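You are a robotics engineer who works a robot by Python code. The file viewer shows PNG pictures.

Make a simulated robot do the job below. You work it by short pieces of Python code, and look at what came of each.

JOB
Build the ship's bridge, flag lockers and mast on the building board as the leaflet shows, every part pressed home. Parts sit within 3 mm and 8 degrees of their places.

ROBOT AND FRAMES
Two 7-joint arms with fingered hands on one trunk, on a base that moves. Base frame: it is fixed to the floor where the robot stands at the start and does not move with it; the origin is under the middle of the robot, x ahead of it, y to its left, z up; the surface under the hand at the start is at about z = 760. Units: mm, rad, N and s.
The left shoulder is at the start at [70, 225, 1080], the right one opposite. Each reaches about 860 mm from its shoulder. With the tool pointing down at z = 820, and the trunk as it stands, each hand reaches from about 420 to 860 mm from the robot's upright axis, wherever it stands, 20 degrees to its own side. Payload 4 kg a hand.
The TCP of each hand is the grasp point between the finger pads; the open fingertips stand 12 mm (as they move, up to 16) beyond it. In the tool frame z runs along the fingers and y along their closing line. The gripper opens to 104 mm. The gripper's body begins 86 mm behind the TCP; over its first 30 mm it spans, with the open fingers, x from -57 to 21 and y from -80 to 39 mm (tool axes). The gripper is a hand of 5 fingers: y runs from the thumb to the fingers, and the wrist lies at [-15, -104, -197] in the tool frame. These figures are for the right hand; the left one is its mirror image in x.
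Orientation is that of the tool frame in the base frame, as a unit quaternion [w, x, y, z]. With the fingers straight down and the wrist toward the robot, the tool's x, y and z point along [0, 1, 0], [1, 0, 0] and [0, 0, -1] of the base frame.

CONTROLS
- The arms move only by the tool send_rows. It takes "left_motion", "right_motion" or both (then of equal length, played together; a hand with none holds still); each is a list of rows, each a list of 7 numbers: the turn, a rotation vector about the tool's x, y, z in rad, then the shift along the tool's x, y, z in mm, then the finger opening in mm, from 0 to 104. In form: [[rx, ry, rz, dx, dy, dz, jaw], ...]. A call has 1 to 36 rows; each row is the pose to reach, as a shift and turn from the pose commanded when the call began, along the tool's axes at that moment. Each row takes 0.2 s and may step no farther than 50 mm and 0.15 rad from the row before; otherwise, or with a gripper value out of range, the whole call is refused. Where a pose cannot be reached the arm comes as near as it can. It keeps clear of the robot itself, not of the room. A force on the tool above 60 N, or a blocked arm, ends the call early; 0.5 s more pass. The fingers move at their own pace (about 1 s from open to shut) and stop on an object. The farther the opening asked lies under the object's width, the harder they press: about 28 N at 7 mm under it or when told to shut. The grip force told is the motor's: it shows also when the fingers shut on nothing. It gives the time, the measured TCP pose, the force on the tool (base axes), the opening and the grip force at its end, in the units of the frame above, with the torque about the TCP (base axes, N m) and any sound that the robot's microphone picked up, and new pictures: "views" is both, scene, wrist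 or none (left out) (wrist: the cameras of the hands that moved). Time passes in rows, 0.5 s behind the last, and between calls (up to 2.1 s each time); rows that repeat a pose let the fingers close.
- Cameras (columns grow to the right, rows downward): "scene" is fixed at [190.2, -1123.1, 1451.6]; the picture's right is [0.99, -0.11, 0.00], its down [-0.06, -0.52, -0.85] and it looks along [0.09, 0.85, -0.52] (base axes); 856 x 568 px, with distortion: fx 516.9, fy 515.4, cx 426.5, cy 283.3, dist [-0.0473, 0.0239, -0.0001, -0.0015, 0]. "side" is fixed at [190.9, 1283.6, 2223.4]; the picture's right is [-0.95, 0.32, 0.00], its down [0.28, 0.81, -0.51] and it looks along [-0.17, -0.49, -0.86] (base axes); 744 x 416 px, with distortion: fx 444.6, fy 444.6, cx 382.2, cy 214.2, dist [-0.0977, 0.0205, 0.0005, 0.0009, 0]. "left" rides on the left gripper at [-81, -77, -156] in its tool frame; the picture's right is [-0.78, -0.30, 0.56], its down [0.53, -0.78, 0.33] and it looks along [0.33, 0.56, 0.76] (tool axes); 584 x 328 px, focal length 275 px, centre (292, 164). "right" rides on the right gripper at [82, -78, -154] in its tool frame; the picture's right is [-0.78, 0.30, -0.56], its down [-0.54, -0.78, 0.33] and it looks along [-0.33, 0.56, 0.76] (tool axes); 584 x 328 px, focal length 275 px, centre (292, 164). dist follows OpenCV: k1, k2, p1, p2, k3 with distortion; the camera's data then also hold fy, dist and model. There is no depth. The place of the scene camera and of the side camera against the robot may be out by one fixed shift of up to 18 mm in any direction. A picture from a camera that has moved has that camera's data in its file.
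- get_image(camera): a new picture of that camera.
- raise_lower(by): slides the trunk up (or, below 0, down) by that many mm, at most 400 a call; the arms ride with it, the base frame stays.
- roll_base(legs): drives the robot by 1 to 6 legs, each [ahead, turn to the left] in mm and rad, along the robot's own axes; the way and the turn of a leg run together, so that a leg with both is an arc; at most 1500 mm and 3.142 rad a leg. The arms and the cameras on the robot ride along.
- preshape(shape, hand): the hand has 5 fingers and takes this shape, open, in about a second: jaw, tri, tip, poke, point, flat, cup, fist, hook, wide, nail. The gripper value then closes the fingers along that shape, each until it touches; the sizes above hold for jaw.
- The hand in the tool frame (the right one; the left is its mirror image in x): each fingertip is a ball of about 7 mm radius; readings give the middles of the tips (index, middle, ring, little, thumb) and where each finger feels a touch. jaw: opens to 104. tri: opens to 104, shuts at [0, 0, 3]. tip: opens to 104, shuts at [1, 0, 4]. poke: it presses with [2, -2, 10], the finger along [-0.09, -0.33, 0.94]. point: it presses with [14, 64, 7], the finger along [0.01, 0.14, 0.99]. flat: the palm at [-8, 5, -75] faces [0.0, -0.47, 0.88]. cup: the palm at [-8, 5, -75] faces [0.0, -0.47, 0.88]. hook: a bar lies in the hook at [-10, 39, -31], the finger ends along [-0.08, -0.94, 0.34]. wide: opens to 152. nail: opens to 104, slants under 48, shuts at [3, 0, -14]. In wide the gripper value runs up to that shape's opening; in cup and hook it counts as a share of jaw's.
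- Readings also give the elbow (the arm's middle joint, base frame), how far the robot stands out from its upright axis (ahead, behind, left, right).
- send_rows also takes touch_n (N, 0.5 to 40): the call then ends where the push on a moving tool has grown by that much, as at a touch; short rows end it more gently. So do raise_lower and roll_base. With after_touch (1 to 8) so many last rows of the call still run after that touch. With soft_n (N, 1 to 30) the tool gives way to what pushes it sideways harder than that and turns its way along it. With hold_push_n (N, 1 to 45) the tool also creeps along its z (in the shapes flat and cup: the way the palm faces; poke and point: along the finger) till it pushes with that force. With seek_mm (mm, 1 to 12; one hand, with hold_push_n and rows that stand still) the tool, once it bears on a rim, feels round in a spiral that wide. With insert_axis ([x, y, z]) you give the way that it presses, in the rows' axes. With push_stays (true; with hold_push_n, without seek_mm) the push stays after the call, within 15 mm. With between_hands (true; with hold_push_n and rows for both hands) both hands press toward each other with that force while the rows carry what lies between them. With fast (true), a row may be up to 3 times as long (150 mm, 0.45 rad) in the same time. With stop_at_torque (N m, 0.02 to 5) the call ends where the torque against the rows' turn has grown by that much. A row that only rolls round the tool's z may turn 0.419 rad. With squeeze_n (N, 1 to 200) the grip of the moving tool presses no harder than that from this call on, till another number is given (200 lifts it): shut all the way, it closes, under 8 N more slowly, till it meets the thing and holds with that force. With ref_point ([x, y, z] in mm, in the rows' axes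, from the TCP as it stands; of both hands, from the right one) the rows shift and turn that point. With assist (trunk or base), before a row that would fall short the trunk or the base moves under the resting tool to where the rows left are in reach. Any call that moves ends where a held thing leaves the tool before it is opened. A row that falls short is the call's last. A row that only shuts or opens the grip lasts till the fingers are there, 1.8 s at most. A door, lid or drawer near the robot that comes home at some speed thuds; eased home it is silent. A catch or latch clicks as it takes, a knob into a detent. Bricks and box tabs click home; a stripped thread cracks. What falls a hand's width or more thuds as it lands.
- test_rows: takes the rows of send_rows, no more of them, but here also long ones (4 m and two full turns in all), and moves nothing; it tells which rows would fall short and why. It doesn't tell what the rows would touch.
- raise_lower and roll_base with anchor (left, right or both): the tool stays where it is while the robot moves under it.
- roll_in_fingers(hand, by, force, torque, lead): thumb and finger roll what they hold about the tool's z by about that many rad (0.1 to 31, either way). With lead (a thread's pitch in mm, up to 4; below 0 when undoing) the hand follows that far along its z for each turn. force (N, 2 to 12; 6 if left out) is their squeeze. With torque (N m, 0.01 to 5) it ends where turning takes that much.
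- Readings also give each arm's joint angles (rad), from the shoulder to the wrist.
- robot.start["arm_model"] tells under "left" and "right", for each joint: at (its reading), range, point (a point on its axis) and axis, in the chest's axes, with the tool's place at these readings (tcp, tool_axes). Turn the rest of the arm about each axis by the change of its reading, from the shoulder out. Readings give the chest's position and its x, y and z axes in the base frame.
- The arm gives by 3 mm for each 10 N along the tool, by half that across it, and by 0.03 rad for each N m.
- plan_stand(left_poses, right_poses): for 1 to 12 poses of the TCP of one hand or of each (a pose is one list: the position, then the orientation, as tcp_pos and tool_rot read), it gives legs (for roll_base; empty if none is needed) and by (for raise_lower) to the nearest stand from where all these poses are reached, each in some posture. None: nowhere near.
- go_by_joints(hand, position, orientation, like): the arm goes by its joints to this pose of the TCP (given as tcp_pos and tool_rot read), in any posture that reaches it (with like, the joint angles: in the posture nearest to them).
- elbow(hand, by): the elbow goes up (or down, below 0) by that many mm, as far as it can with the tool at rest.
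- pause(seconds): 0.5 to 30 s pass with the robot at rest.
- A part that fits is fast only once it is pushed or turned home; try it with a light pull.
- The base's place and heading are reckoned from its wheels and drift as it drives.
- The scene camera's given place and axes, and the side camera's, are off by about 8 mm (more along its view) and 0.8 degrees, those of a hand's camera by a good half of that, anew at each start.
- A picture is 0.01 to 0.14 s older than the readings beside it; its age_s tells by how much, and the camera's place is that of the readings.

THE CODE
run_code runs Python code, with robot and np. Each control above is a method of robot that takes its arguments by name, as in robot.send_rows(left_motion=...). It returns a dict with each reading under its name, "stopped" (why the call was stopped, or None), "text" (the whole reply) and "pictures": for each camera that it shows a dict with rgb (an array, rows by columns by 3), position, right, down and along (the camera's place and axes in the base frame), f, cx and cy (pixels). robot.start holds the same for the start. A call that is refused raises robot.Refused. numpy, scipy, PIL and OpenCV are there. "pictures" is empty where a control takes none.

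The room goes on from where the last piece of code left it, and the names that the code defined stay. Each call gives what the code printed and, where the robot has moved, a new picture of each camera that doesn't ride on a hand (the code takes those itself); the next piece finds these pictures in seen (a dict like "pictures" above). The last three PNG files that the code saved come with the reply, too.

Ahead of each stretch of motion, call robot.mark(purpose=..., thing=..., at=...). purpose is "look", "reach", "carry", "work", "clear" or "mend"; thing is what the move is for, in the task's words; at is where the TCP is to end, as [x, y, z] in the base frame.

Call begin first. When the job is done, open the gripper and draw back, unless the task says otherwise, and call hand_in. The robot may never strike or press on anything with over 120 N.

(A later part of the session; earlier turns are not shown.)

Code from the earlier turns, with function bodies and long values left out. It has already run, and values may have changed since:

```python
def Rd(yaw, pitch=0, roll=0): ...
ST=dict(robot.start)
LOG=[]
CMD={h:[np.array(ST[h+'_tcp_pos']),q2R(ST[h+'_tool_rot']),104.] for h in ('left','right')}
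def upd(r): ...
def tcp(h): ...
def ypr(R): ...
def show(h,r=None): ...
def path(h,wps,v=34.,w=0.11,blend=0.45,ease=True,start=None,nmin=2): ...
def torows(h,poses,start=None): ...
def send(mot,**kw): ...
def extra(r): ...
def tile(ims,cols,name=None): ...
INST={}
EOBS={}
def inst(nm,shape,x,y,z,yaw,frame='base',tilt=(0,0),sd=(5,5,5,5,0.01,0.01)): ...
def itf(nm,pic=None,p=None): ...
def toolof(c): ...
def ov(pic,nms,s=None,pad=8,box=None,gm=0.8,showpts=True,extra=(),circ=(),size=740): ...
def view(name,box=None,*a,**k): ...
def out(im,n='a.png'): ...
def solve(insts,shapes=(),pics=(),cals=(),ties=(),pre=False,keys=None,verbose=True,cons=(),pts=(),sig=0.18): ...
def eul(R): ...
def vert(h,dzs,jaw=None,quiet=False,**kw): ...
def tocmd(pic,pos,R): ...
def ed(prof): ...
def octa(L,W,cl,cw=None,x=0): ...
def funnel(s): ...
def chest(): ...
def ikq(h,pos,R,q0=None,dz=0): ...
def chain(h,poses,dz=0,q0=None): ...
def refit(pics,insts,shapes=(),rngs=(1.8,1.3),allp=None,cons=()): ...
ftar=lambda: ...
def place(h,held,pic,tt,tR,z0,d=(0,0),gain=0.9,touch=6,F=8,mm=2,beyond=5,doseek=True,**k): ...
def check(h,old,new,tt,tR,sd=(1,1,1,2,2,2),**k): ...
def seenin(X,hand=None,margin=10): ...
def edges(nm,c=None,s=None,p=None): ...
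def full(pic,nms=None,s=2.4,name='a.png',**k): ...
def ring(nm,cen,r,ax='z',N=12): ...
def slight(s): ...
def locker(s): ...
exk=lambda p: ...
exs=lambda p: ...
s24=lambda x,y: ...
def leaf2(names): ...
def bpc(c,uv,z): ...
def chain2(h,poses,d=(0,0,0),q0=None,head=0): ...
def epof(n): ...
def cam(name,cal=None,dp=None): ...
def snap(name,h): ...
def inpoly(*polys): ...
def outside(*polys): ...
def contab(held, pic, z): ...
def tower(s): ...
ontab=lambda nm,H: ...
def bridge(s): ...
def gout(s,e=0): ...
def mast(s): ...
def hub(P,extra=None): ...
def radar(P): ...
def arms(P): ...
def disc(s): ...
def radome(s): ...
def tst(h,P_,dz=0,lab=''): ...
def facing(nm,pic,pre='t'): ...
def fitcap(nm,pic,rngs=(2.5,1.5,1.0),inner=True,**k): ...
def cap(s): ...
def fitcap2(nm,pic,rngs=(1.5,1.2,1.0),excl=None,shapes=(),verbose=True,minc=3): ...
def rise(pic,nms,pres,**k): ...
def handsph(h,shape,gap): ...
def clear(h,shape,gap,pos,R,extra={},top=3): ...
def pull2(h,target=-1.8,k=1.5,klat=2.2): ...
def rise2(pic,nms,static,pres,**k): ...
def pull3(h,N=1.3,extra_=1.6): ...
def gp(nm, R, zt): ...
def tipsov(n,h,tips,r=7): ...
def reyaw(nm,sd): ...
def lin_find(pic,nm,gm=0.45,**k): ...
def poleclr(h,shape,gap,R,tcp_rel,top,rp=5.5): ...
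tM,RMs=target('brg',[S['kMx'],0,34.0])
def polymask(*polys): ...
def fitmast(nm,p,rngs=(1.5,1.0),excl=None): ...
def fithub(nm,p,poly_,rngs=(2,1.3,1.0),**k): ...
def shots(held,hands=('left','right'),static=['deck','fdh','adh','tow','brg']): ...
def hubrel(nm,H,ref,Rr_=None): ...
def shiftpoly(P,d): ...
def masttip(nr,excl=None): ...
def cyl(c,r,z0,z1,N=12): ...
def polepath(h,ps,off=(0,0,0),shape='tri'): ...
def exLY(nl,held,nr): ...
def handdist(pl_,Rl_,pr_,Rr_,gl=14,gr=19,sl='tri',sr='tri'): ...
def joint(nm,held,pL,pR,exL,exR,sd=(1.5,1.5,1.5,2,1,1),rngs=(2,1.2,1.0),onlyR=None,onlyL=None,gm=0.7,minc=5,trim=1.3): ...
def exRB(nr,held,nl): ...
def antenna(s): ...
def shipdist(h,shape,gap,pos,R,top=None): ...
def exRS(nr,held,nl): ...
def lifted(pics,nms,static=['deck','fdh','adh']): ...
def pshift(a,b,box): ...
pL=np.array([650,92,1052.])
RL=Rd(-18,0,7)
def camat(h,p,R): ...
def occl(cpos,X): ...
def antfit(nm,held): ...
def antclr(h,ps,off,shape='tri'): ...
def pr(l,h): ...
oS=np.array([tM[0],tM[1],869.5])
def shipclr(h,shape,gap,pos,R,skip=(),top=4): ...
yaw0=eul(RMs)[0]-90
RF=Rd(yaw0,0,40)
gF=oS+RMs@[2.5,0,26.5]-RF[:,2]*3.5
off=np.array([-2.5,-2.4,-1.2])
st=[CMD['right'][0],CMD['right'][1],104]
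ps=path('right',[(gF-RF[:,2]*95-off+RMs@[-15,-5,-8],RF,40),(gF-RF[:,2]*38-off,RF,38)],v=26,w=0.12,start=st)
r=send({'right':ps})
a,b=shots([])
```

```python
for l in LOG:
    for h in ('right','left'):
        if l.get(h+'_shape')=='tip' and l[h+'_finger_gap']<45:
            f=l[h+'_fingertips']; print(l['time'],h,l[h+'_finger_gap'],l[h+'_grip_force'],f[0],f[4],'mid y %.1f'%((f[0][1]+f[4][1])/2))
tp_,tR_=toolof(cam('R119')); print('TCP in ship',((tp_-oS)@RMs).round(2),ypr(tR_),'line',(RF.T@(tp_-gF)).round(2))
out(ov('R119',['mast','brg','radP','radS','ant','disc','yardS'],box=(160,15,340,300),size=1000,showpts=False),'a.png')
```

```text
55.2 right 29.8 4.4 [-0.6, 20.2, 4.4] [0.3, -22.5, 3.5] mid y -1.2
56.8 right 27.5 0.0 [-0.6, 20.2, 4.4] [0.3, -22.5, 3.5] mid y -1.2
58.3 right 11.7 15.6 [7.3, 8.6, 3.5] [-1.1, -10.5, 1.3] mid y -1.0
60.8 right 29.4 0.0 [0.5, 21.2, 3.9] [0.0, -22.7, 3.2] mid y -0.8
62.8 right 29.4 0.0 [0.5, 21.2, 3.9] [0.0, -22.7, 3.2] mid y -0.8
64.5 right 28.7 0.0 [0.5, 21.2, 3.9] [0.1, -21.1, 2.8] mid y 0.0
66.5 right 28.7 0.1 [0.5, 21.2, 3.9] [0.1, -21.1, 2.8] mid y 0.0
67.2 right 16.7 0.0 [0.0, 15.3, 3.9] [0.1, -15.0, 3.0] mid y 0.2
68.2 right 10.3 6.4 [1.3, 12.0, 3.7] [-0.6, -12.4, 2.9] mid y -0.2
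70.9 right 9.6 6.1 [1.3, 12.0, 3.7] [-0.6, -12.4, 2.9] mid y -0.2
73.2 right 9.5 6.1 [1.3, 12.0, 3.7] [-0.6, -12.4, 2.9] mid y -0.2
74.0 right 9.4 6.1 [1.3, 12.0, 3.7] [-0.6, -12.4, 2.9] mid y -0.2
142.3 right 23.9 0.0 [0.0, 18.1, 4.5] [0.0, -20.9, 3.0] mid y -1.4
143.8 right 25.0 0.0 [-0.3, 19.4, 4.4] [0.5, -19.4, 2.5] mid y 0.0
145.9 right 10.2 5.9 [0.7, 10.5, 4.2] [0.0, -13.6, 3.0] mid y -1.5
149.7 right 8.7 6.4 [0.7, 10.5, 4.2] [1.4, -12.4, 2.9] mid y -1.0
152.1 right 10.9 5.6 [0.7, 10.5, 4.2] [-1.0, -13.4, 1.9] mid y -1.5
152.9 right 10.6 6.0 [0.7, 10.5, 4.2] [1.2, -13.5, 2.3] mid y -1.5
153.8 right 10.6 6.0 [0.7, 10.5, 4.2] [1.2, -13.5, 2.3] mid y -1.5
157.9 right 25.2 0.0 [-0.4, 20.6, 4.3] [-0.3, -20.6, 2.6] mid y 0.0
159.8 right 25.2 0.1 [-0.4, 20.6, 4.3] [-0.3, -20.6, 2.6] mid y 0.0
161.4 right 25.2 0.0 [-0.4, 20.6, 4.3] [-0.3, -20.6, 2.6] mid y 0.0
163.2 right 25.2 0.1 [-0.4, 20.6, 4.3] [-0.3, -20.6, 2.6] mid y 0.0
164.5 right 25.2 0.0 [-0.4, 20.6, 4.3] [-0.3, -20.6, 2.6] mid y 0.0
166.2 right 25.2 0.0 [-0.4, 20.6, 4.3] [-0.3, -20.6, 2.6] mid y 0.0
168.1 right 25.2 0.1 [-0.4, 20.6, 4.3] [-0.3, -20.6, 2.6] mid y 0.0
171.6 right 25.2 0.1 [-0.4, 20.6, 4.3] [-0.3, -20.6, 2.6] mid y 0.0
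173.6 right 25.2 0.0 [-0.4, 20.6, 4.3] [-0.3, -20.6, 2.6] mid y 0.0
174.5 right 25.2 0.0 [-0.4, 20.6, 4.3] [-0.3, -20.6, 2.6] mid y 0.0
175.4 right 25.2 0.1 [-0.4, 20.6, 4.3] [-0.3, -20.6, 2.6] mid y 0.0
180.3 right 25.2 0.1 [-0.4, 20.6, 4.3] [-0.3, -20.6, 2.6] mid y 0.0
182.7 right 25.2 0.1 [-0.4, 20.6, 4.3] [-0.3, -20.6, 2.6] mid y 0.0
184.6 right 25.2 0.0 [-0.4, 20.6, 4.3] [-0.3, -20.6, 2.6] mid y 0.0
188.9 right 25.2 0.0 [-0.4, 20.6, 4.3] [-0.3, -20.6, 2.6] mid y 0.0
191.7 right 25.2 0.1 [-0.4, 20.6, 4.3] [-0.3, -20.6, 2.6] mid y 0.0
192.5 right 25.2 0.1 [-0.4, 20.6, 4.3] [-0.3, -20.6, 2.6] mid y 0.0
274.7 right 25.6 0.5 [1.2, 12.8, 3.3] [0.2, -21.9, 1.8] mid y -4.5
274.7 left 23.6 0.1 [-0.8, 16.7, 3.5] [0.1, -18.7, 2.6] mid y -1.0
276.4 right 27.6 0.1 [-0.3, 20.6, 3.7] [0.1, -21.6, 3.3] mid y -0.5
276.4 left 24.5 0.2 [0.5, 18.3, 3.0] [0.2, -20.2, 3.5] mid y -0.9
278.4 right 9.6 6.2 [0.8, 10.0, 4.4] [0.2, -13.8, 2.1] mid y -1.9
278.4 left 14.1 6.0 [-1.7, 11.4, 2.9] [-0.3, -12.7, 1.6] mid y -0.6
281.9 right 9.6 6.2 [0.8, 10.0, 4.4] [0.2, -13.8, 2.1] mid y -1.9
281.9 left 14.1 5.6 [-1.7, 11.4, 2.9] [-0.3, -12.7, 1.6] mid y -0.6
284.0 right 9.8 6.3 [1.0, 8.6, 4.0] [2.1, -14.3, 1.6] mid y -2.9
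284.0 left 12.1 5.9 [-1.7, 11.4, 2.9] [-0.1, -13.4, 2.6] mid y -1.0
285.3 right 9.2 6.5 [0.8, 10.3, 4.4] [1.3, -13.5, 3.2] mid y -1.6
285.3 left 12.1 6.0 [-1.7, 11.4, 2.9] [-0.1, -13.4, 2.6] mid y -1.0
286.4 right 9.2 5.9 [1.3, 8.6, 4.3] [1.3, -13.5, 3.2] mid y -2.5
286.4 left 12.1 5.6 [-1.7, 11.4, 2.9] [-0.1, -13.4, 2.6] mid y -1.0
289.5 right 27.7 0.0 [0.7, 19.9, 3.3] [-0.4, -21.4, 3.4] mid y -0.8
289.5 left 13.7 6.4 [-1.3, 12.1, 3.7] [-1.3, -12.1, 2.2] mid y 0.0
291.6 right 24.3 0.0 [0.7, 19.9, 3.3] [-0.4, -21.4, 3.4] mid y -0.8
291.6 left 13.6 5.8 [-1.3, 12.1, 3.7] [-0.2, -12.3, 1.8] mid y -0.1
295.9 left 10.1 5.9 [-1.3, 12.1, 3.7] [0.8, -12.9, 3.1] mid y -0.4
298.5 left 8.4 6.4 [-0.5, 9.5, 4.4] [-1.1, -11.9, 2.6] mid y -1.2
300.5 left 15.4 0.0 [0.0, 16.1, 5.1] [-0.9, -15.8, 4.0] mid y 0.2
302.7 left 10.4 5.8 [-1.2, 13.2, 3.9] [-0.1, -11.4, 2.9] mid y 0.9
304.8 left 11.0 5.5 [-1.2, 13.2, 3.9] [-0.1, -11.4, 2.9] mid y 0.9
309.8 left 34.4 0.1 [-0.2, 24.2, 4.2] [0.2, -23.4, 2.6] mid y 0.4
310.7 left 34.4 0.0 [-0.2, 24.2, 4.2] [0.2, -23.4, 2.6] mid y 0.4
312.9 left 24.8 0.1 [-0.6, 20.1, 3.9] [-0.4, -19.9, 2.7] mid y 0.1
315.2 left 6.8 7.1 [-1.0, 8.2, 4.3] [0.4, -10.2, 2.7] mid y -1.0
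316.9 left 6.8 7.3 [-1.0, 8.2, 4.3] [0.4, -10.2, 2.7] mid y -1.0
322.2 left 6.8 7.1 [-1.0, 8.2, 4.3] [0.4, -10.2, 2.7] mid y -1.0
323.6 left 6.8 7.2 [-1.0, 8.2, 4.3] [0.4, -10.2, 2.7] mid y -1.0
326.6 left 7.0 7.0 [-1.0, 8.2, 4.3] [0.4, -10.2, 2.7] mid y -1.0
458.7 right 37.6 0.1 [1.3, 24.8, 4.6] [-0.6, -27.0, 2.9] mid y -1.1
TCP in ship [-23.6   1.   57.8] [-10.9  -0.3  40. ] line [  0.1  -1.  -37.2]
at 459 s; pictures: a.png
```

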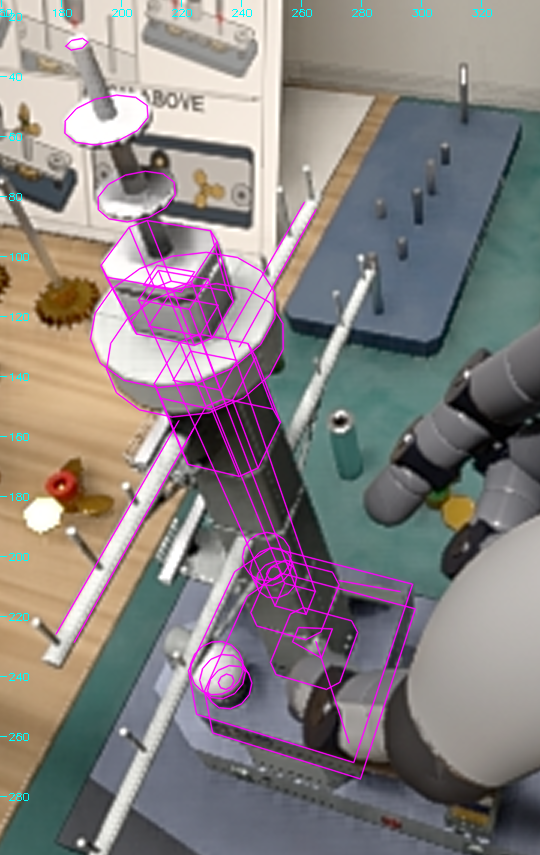

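```python
gF2=gF+RF[:,1]*0.6
cp,cR=tocmd('R119',gF2,RF)
ps=path('right',[(cp-RF[:,2]*20,cR,38),(cp,cR,38)],v=7)
robot.mark(purpose='mend',thing='mast',at=[float(x) for x in gF2])
r=send({'right':ps},touch_n=2.5); show('right'); extra(r); print(ST['right_fingertips'],r.get('right_touch'))
a,b=shots([])
tp_,tR_=toolof(cam(b)); print('TCP in ship',((tp_-oS)@RMs).round(2),ypr(tR_),'err',(RMs.T@(tp_-gF2)).round(2))
F_=np.array(ST['right_fingertips'])[[0,4]]@tR_.T+tp_; print(((F_-oS)@RMs).round(1))
tile([ov(b,['mast','brg','radP','radS'],box=(225,150,345,280),size=760,showpts=False),view(a,(455,90,584,220),6,gm=.7)],2,'a.png')
```

```text
right t 460.8 pos [619.  -46.4 898.8] ypr [-10.8  -0.2  40.1] F [-0.5, -0.1, 0.6] M [0.0, -0.01, -0.04] gap 38.5 grip 0.1 stopped None
   q [0.213, 0.557, -0.702, 2.082, 0.248, -0.977, 1.361] chest [139.8, -2.1, 1255.6]
  >> right joints allow a turn about the tool's z of: [1.92, -5.76]
[[1.5, 26.9, 4.1], [-8.8, -3.8, -47.3], [-24.4, -7.0, -55.3], [-35.6, -8.2, -62.0], [-0.6, -27.0, 2.9]] None
L99 true-cmd [ 0.6 -0.6 -3.3] map 42 {'deck': 153, 'fdh': 98, 'adh': 0, 'tow': 74, 'brg': 193}
R120 true-cmd [-3.7 -2.1 -0.9] map 104 {'deck': 102, 'fdh': 103, 'adh': 0, 'tow': 41, 'brg': 68}
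TCP in ship [-0.3 -0.3 30. ] [-10.9  -0.3  40. ] err [-0.5  0.3  0.8]
[[  3.6 -27.2  27.7]
 [  1.1  26.7  27.5]]
at 461 s; pictures: scene, side, a.png
```

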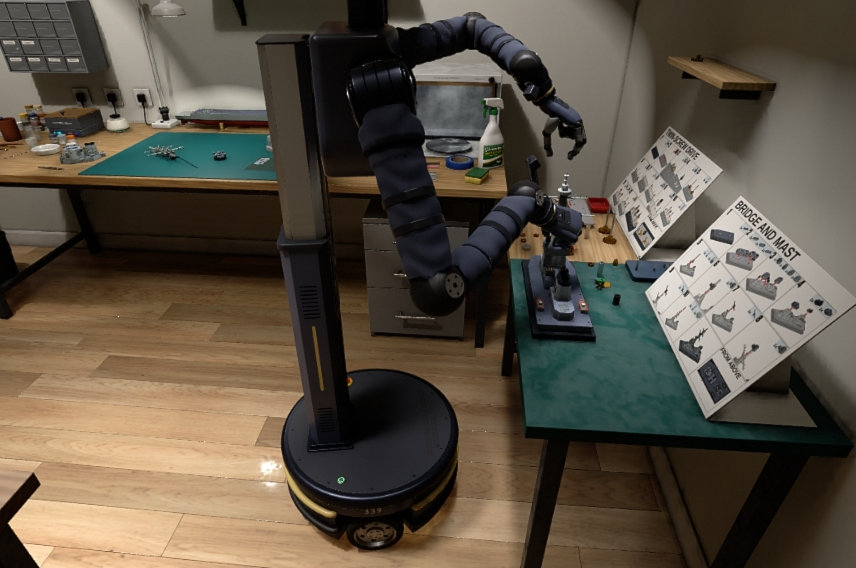

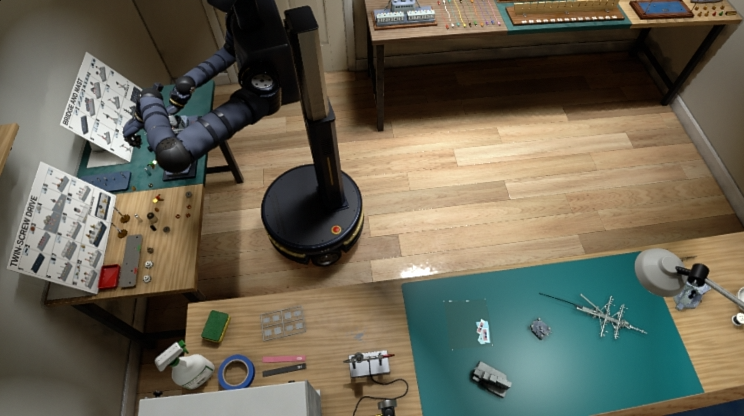

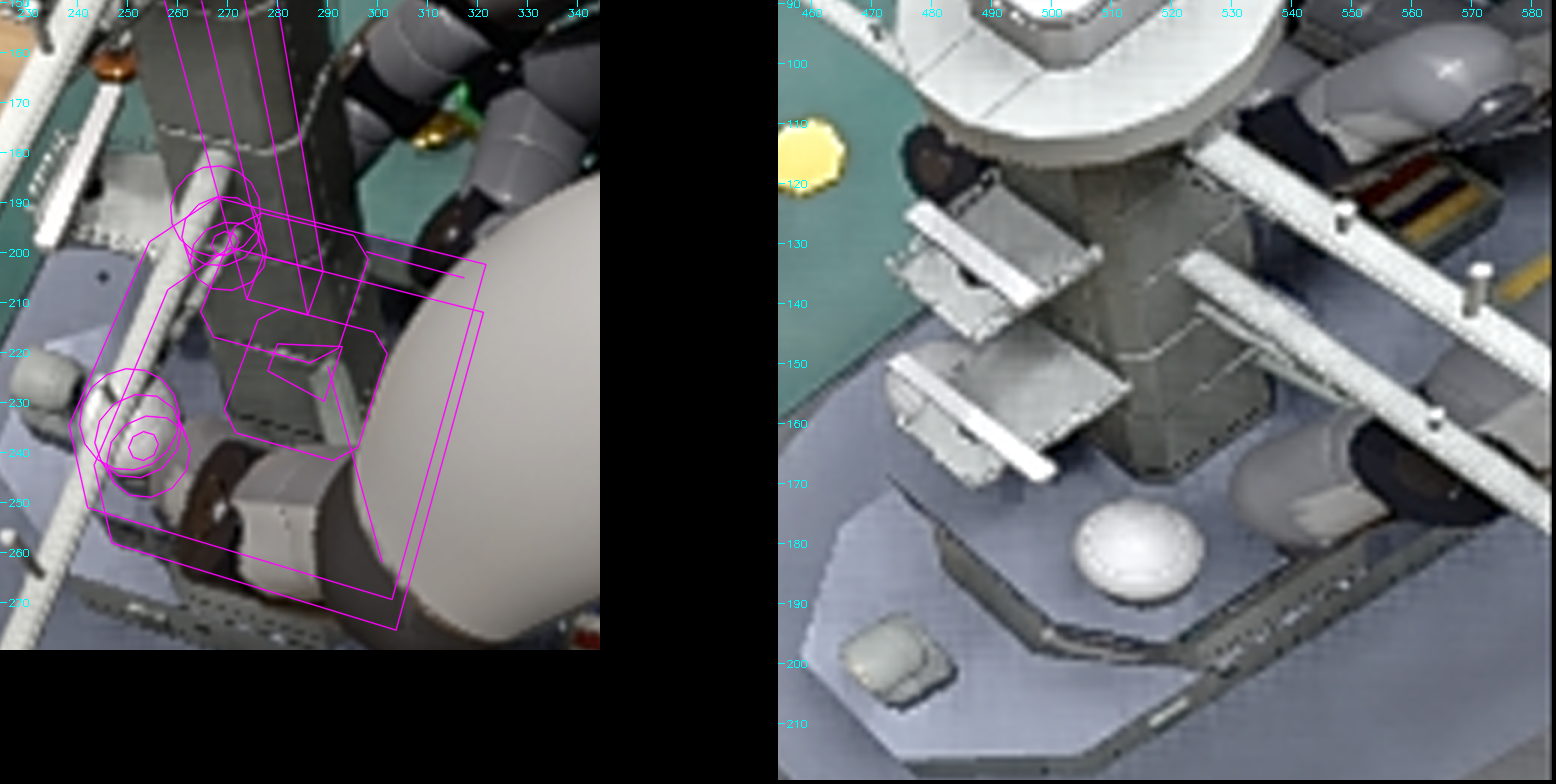

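```python
r=vert('right',[0,0,0],jaw=0,squeeze_n=7); print(r['right_fingertips'],r.get('right_touch'))
tp_,tR_=toolof(cam('R120'))
for x in r.get('right_touch') or []:
    if x: print(((np.array(x)@tR_.T+tp_-oS)@RMs).round(1))
```

```text
right t 462.7 pos [618.9 -46.4 898.9] F [-0.1, 0.5, 0.3] mean [-0.17, -0.06, 0.04] M [-0.03, 0.01, 0.03] gap 16.8 grip 6.6
[[-0.3, 15.0, 4.0], [-8.0, -4.6, -52.4], [-25.3, -6.8, -60.7], [-36.2, -7.8, -67.2], [0.6, -16.7, 2.6]] [[0.0, 9.6, 4.7], None, None, None, [-0.3, -9.1, 3.8]]
[ 2.8 -9.9 26.3]
[ 1.9  8.8 26.9]
at 463 s; pictures: scene, side
```

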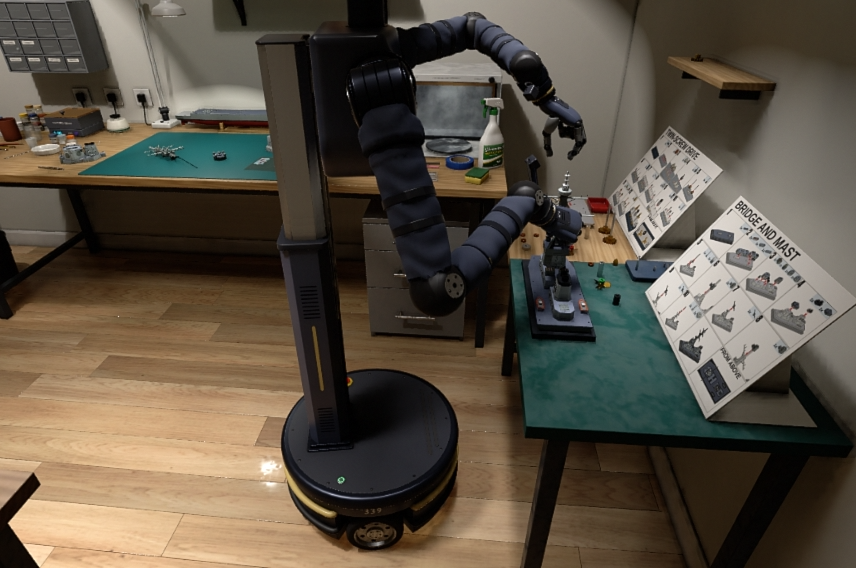

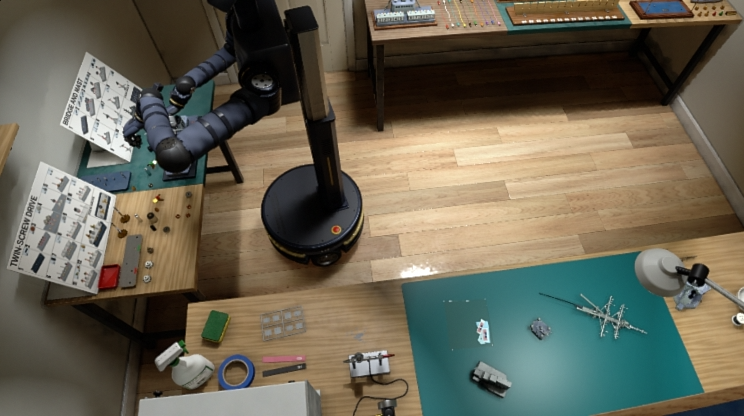

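```python
p,Rc,_=CMD['right']; pF0=p.copy(); dv=np.array([0,0,-1.])+RMs[:,0]*0.15
r=send({'right':[(p+dv*d,Rc,0) for d in (1,2,2.8,3.4,3.4,3.4)]}); show('right'); extra(r); print('mean F (ship)',(RMs.T@np.array(r['right_mean force'])).round(2),r.get('right_touch'))
```

```text
right t 464.0 pos [618.9 -47.9 897.5] ypr [-10.8  -0.2  40.1] F [-1.7, 0.7, 3.6] M [0.04, 0.05, -0.01] gap 17.8 grip 7.3 stopped None
   q [0.211, 0.555, -0.702, 2.075, 0.25, -0.967, 1.36] chest [139.5, -0.7, 1255.6]
  >> right joints allow a turn about the tool's z of: [1.92, -5.76]
mean F (ship) [-1.1  1.8  3.2] [[0.8, 10.5, 3.8], None, None, None, [0.7, -11.1, 3.6]]
at 464 s; pictures: scene, side
```

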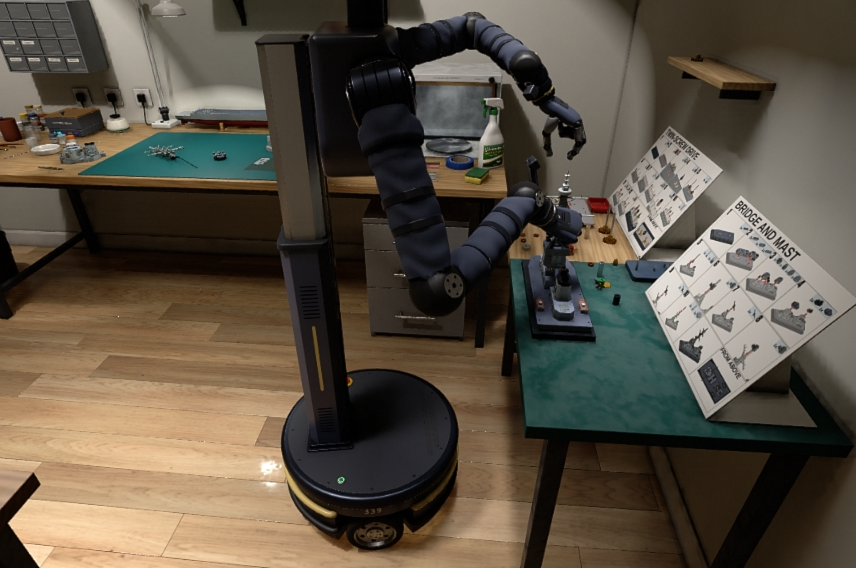

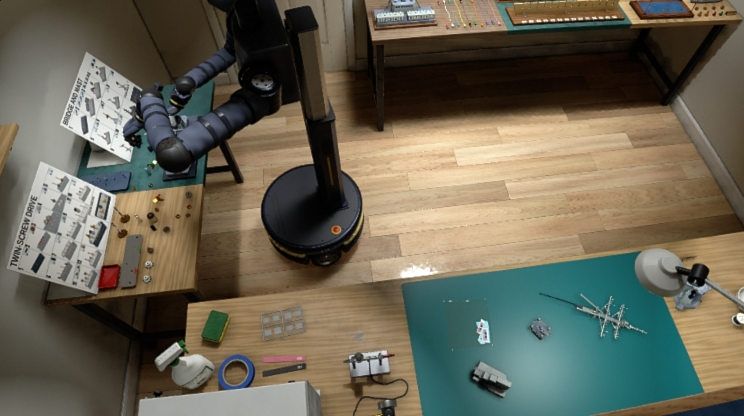

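```python
p,Rc,_=CMD['right']; lat=RMs@[-0.55,1.3,0]
r=send({'right':[(p+lat*min(1,d/1.2)-[0,0,d],Rc,0) for d in (0.6,1.2,1.8,2.4,2.4,2.4)]}); show('right'); extra(r); print('mean F (ship)',(RMs.T@np.array(r['right_mean force'])).round(2),r.get('right_touch'))
```

```text
right t 465.3 pos [618.8 -48.7 897.7] ypr [-10.8   0.1  40.3] F [-0.2, 0.6, 5.5] M [-0.01, -0.02, 0.0] gap 18.5 grip 6.6 stopped None
   q [0.204, 0.559, -0.7, 2.075, 0.246, -0.958, 1.36] chest [139.5, -0.5, 1255.7]
  >> right joints allow a turn about the tool's z of: [1.92, -5.76]
mean F (ship) [0.  0.8 5.8] [[1.6, 9.7, 3.9], None, None, None, [1.7, -9.8, 2.8]]
at 465 s; pictures: scene, side
```

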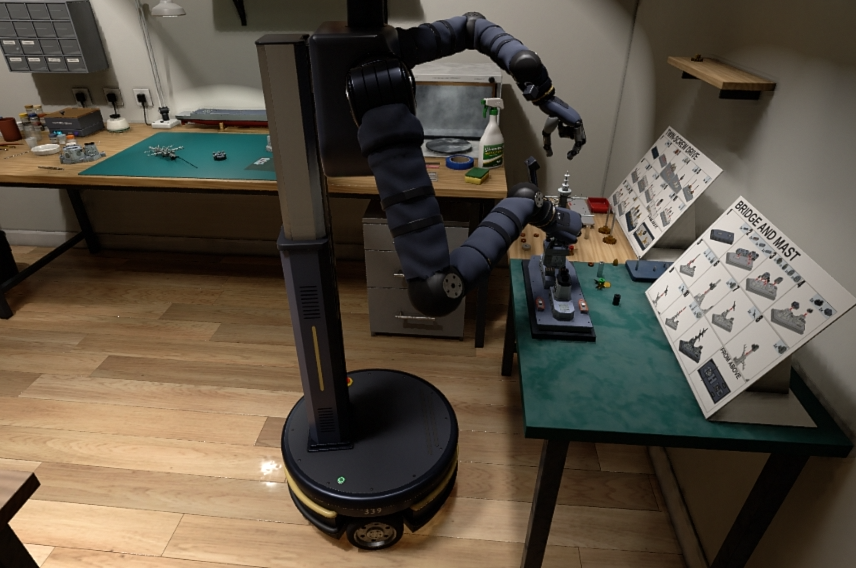

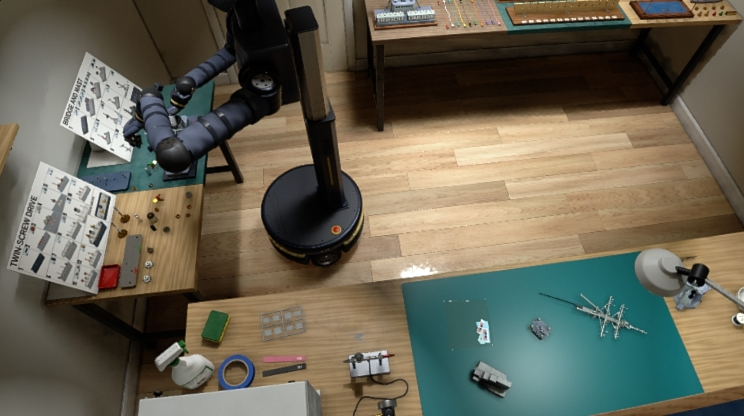

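```python
p,Rc,_=CMD['right']; lat=RMs@[0.05,0.9,0]
r=send({'right':[(p+lat*d/3.6-[0,0,d],Rc,0) for d in (0.8,1.6,2.3,3.0,3.6,3.6,3.6)]},squeeze_n=10); show('right'); extra(r); print('mean F (ship)',(RMs.T@np.array(r['right_mean force'])).round(2),r.get('right_touch'))
```

```text
right t 466.8 pos [618.6 -48.2 897.3] ypr [-10.7   0.3  40.5] F [-0.4, -0.7, 10.6] M [0.02, -0.02, 0.03] gap 17.4 grip 9.8 stopped None
   q [0.199, 0.557, -0.7, 2.075, 0.239, -0.951, 1.361] chest [139.2, -0.6, 1255.7]
  >> right joints allow a turn about the tool's z of: [1.92, -5.76]
mean F (ship) [-0.2 -0.3 10.8] [[0.7, 9.8, 3.6], None, None, None, [1.1, -9.4, 2.4]]
at 467 s; pictures: scene, side
```

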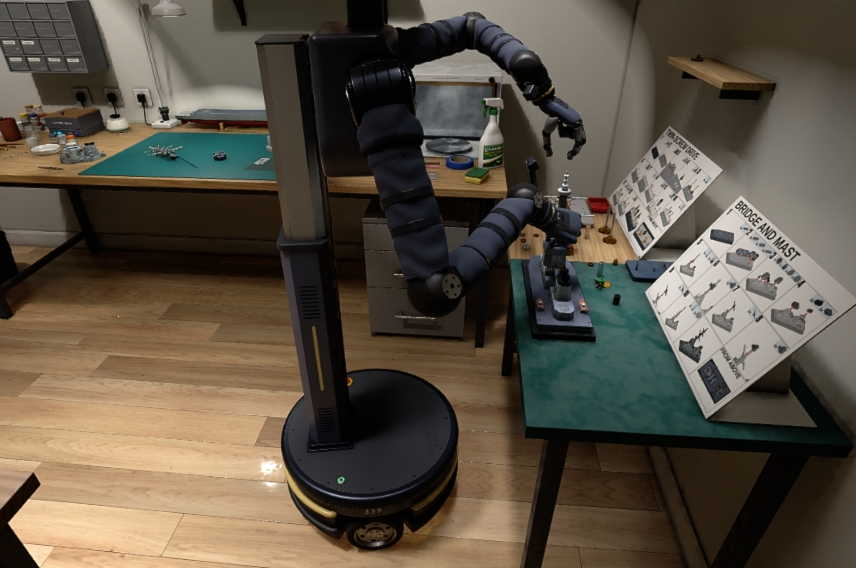

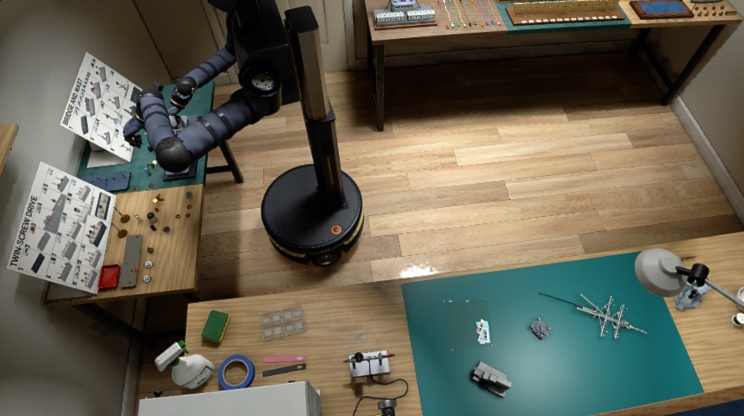

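```python
a0,b0=shots([])
p,Rc,_=CMD['right']; print((RMs.T@(p-pF0)).round(2))
pN=pF0+RMs@[0,0.3,-1.5]
r=send({'right':[(p+(pN-p)*s,Rc,0) for s in (.25,.5,.75,1,1,1)]}); show('right'); extra(r); print('mean F (ship)',(RMs.T@np.array(r['right_mean force'])).round(2),r.get('right_touch'))
```

```text
L100 true-cmd [-0.7 -0.6 -2.9] map 43 {'deck': 153, 'fdh': 101, 'adh': 0, 'tow': 75, 'brg': 213}
R121 true-cmd [-2.3 -2.4  6. ] map 102 {'deck': 105, 'fdh': 101, 'adh': 0, 'tow': 43, 'brg': 124}
[ 0.   2.2 -9.4]
right t 468.1 pos [618.1 -47.7 897.9] ypr [-10.8  -0.1  40. ] F [-0.4, 1.2, 1.1] M [0.03, 0.03, 0.01] gap 16.5 grip 10.0 stopped None
   q [0.213, 0.56, -0.707, 2.08, 0.246, -0.97, 1.368] chest [140.7, -0.3, 1256.2]
  >> right joints allow a turn about the tool's z of: [1.92, -5.76]
mean F (ship) [ 0.1 -0.1  1.4] [[0.6, 9.9, 3.5], None, None, None, [0.1, -9.8, 3.3]]
at 468 s; pictures: scene, side
```

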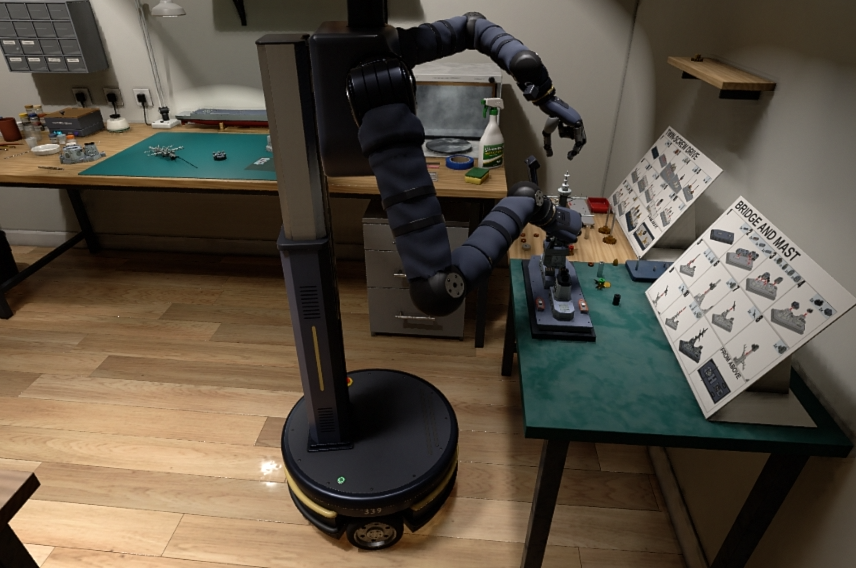

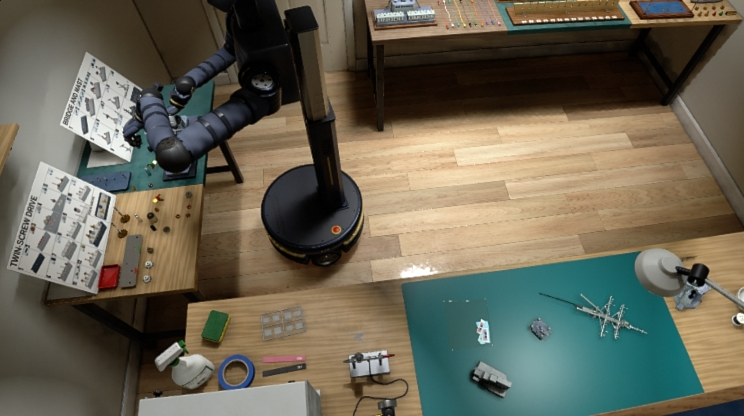

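```python
a1,b1=shots([])
p,Rc,_=CMD['right']; dv=RMs@[0,-0.15,1]
r=send({'right':[(p+dv*d,Rc,0) for d in (1,1.9,2.6,2.6,2.6,2.6)]}); show('right'); extra(r); print('mean F (ship)',(RMs.T@np.array(r['right_mean force'])).round(2),r.get('right_touch'))
a2,b2=shots([])
BX={'ant':(484,36,520,80),'disc':(472,88,540,118),'radA':(470,146,500,172),'radomeP':(502,170,528,192),'brg_front':(478,176,520,202),'sl':(463,190,486,210),'fdh_edge':(465,208,520,222),'deck':(470,235,510,275),'lock':(545,110,575,130)}
for k,bx in BX.items(): print(k,pshift(a1,a2,bx))
tile([view(a1,(455,90,584,225),5,gm=.7),view(a2,(455,90,584,225),5,gm=.7)],2,'a.png')
```

```text
L101 true-cmd [ 0.  -0.5 -3.4] map 43 {'deck': 153, 'fdh': 100, 'adh': 0, 'tow': 77, 'brg': 209}
R122 true-cmd [-3.9 -2.  -0.5] map 105 {'deck': 104, 'fdh': 103, 'adh': 0, 'tow': 43, 'brg': 121}
right t 469.5 pos [618.4 -48.2 900.3] ypr [-10.8   0.1  40. ] F [-1.1, 0.6, -0.6] M [0.0, 0.04, 0.03] gap 16.4 grip 9.9 stopped None
   q [0.213, 0.56, -0.705, 2.084, 0.243, -0.972, 1.368] chest [140.7, -0.4, 1256.3]
  >> right joints allow a turn about the tool's z of: [1.92, -5.76]
mean F (ship) [ 0.4  1.2 -0.1] [[0.3, 10.1, 3.7], None, None, None, [-0.8, -10.3, 3.5]]
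L102 true-cmd [-0.3  0.1 -4.2] map 43 {'deck': 153, 'fdh': 99, 'adh': 0, 'tow': 78, 'brg': 207}
R123 true-cmd [-3.9 -2.3 -1.6] map 108 {'deck': 104, 'fdh': 102, 'adh': 0, 'tow': 44, 'brg': 118}
ant ([4.66, 1.09], 0.228)
disc None
radA ([-0.12, -2.5], 0.923)
radomeP ([0.34, -1.37], 0.993)
brg_front ([-0.3, -0.88], 0.974)
sl ([0.06, -0.01], 0.987)
fdh_edge ([0.02, 0.08], 0.996)
deck ([-0.02, 0.1], 0.998)
lock None
at 469 s; pictures: scene, side, a.png
```

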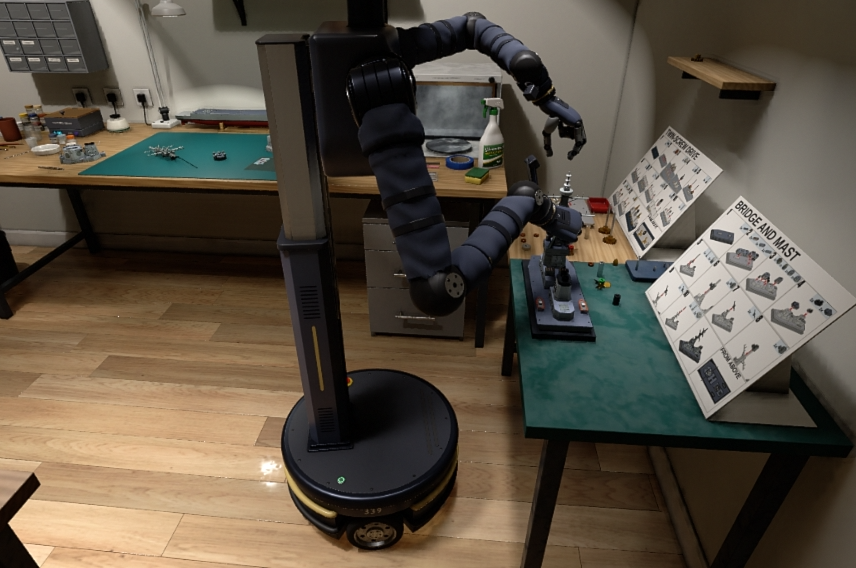

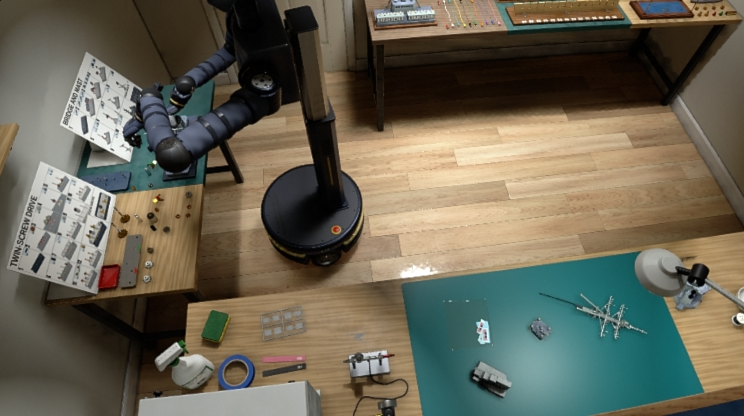

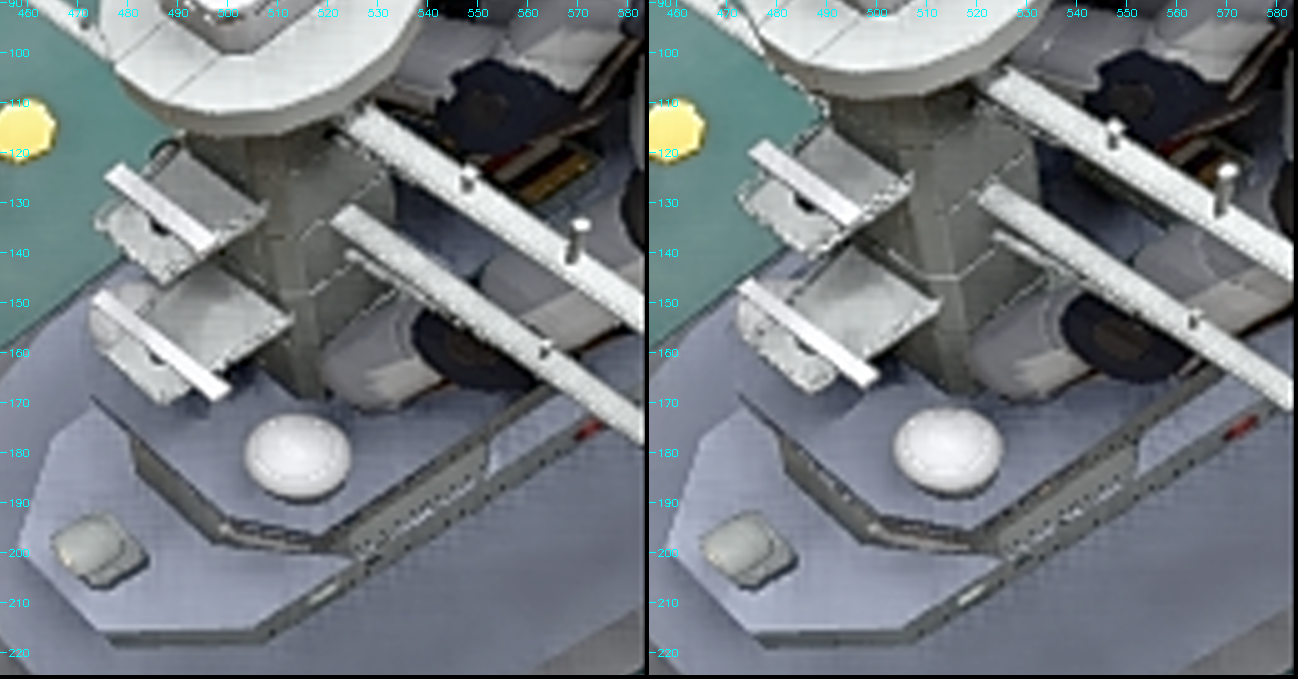

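```python
def diffim(a,b,box,s):
    A=np.array(view(a,box,s,gm=.7)).astype(float); B=np.array(view(b,box,s,gm=.7)).astype(float)
    o=np.stack([A.mean(2),B.mean(2),B.mean(2)],2); m=o.mean(2,keepdims=True); return np.clip(m+(o-m)*2.2,0,255).astype(np.uint8)
bx=(468,160,584,212)
tile([view(a1,bx,11,gm=.7),view(a2,bx,11,gm=.7)],1,'a.png')
bx2=(232,236,352,300)
tile([view(b1,bx2,9,gm=.6),view(b2,bx2,9,gm=.6)],1,'b.png')
out(diffim(a1,a2,bx,11),'c.png')
for pp in ([a1,b1],[a2,b2]): lifted(pp,['tow','brg'])
```

```text
['L101', 'R122'] tow [-1.06, 0.37, 0.18] [0.09, -2.44, 0.56] [80, 44]
['L101', 'R122'] brg [-0.1, -0.11, -0.33] [0.48, -0.37, -0.28] [208, 122]
['L102', 'R123'] tow [-0.18, 0.56, -0.02] [0.83, -1.09, -1.11] [81, 40]
['L102', 'R123'] brg [-0.08, -0.38, 0.14] [1.48, -0.83, 0.84] [203, 127]
at 469 s; pictures: a.png, b.png, c.png
```

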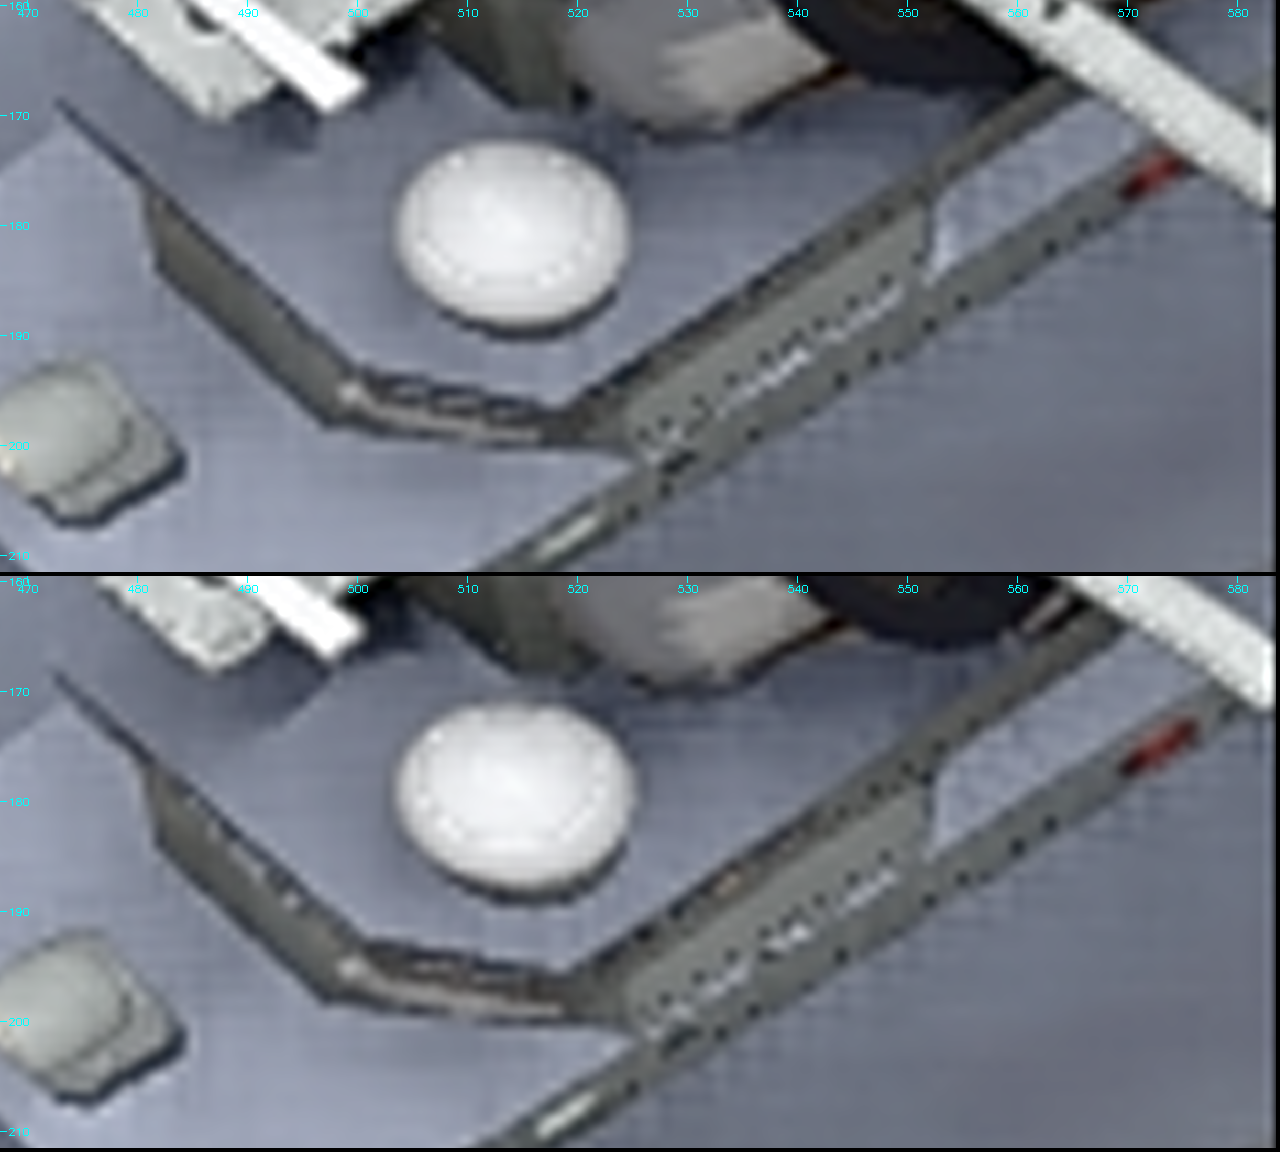

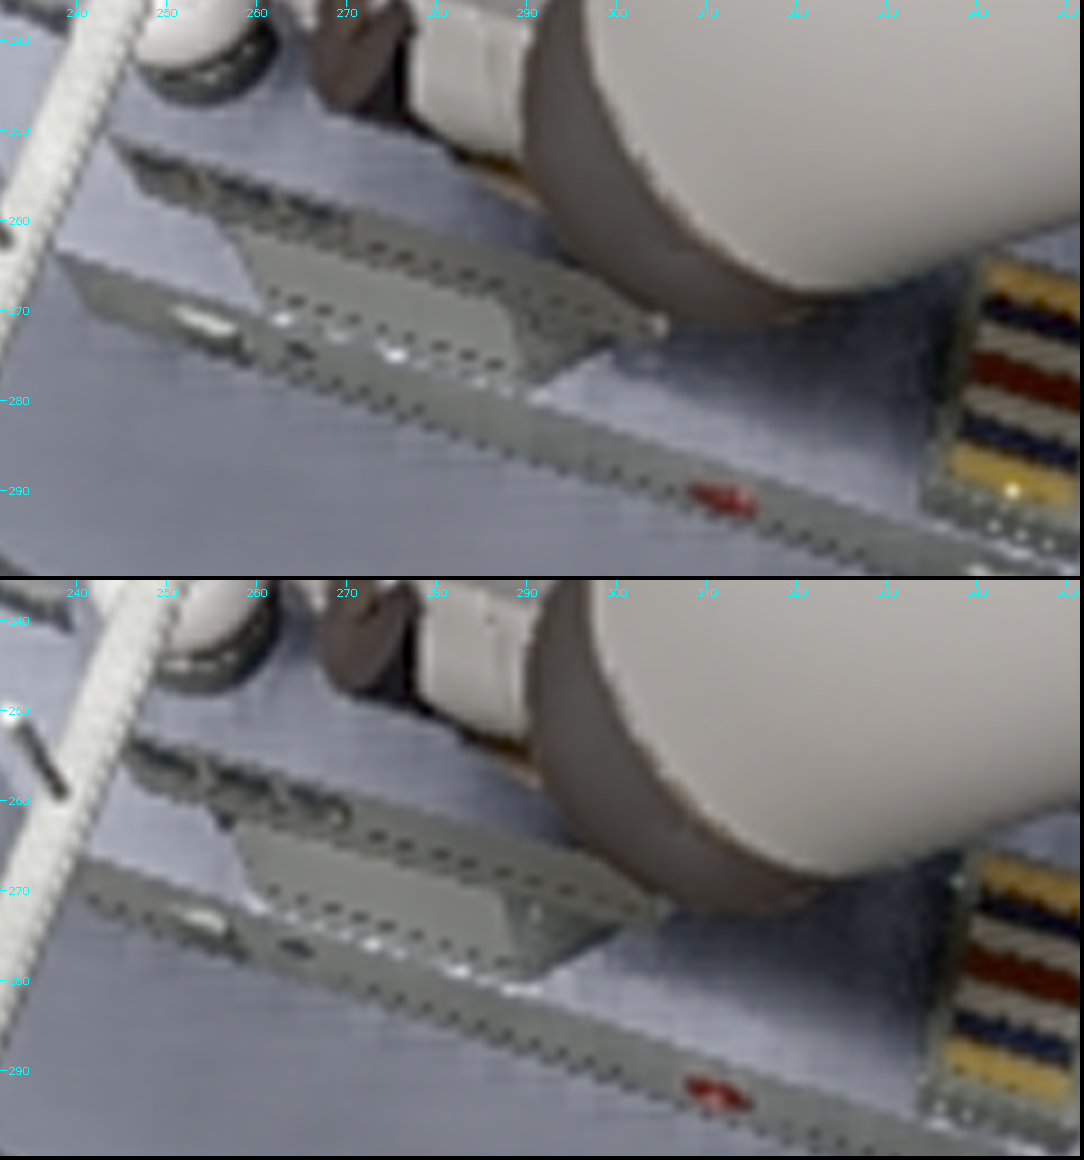

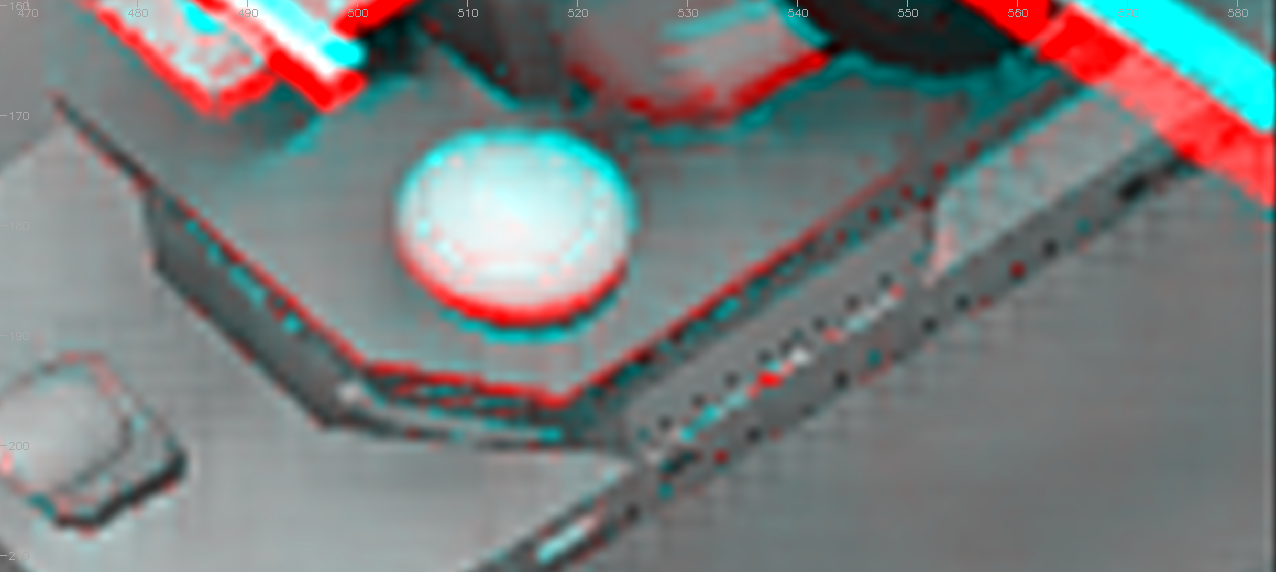

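```python
def masttop(a,b,init=(0,0,0),show_=False):
    o=[]
    for nm in ('ant','disc'):
        I=INST[nm]; p=I['p'].copy(); p[:3]+=RMs@np.array(init)*((p[2]-851.7)/160)*[1,1,0]+[0,0,init[2]]; inst('_u',I['shape'],*p[:4],sd=(2,2,1.5,3,2,2))
        for rg in (3,2,1.2,1.0):
            for q in (a,b): lin_find(q,'_u',gm=.9,rng=rg,minc=4,usemask=False,trim=.5)
            solve(['_u'],keys=[(a,'_u'),(b,'_u')],verbose=False)
        t,R=itf('_u'); print(nm,(RMs.T@(t-I['p'][:3])).round(2).tolist(),eul(RMs.T@R).round(2).tolist())
        if show_: o+=[ov(a,['_u'],size=420),ov(b,['_u'],size=420)]
        for q in (a,b): del EOBS[(q,'_u')]
    if show_: tile(o,2,'a.png')
masttop(a1,b1)
masttop(a2,b2,init=(-2,-3,0.7),show_=True)
```

```text
ant [-0.19, -0.29, -0.15] [-0.5, -0.46, -0.24]
disc [-0.03, -0.23, 0.26] [-0.0, -0.34, -0.84]
ant [-2.67, -4.23, 0.34] [-2.74, -0.54, 0.32]
disc [-2.35, -3.79, 0.59] [0.45, -0.77, 0.21]
at 469 s; pictures: a.png
```

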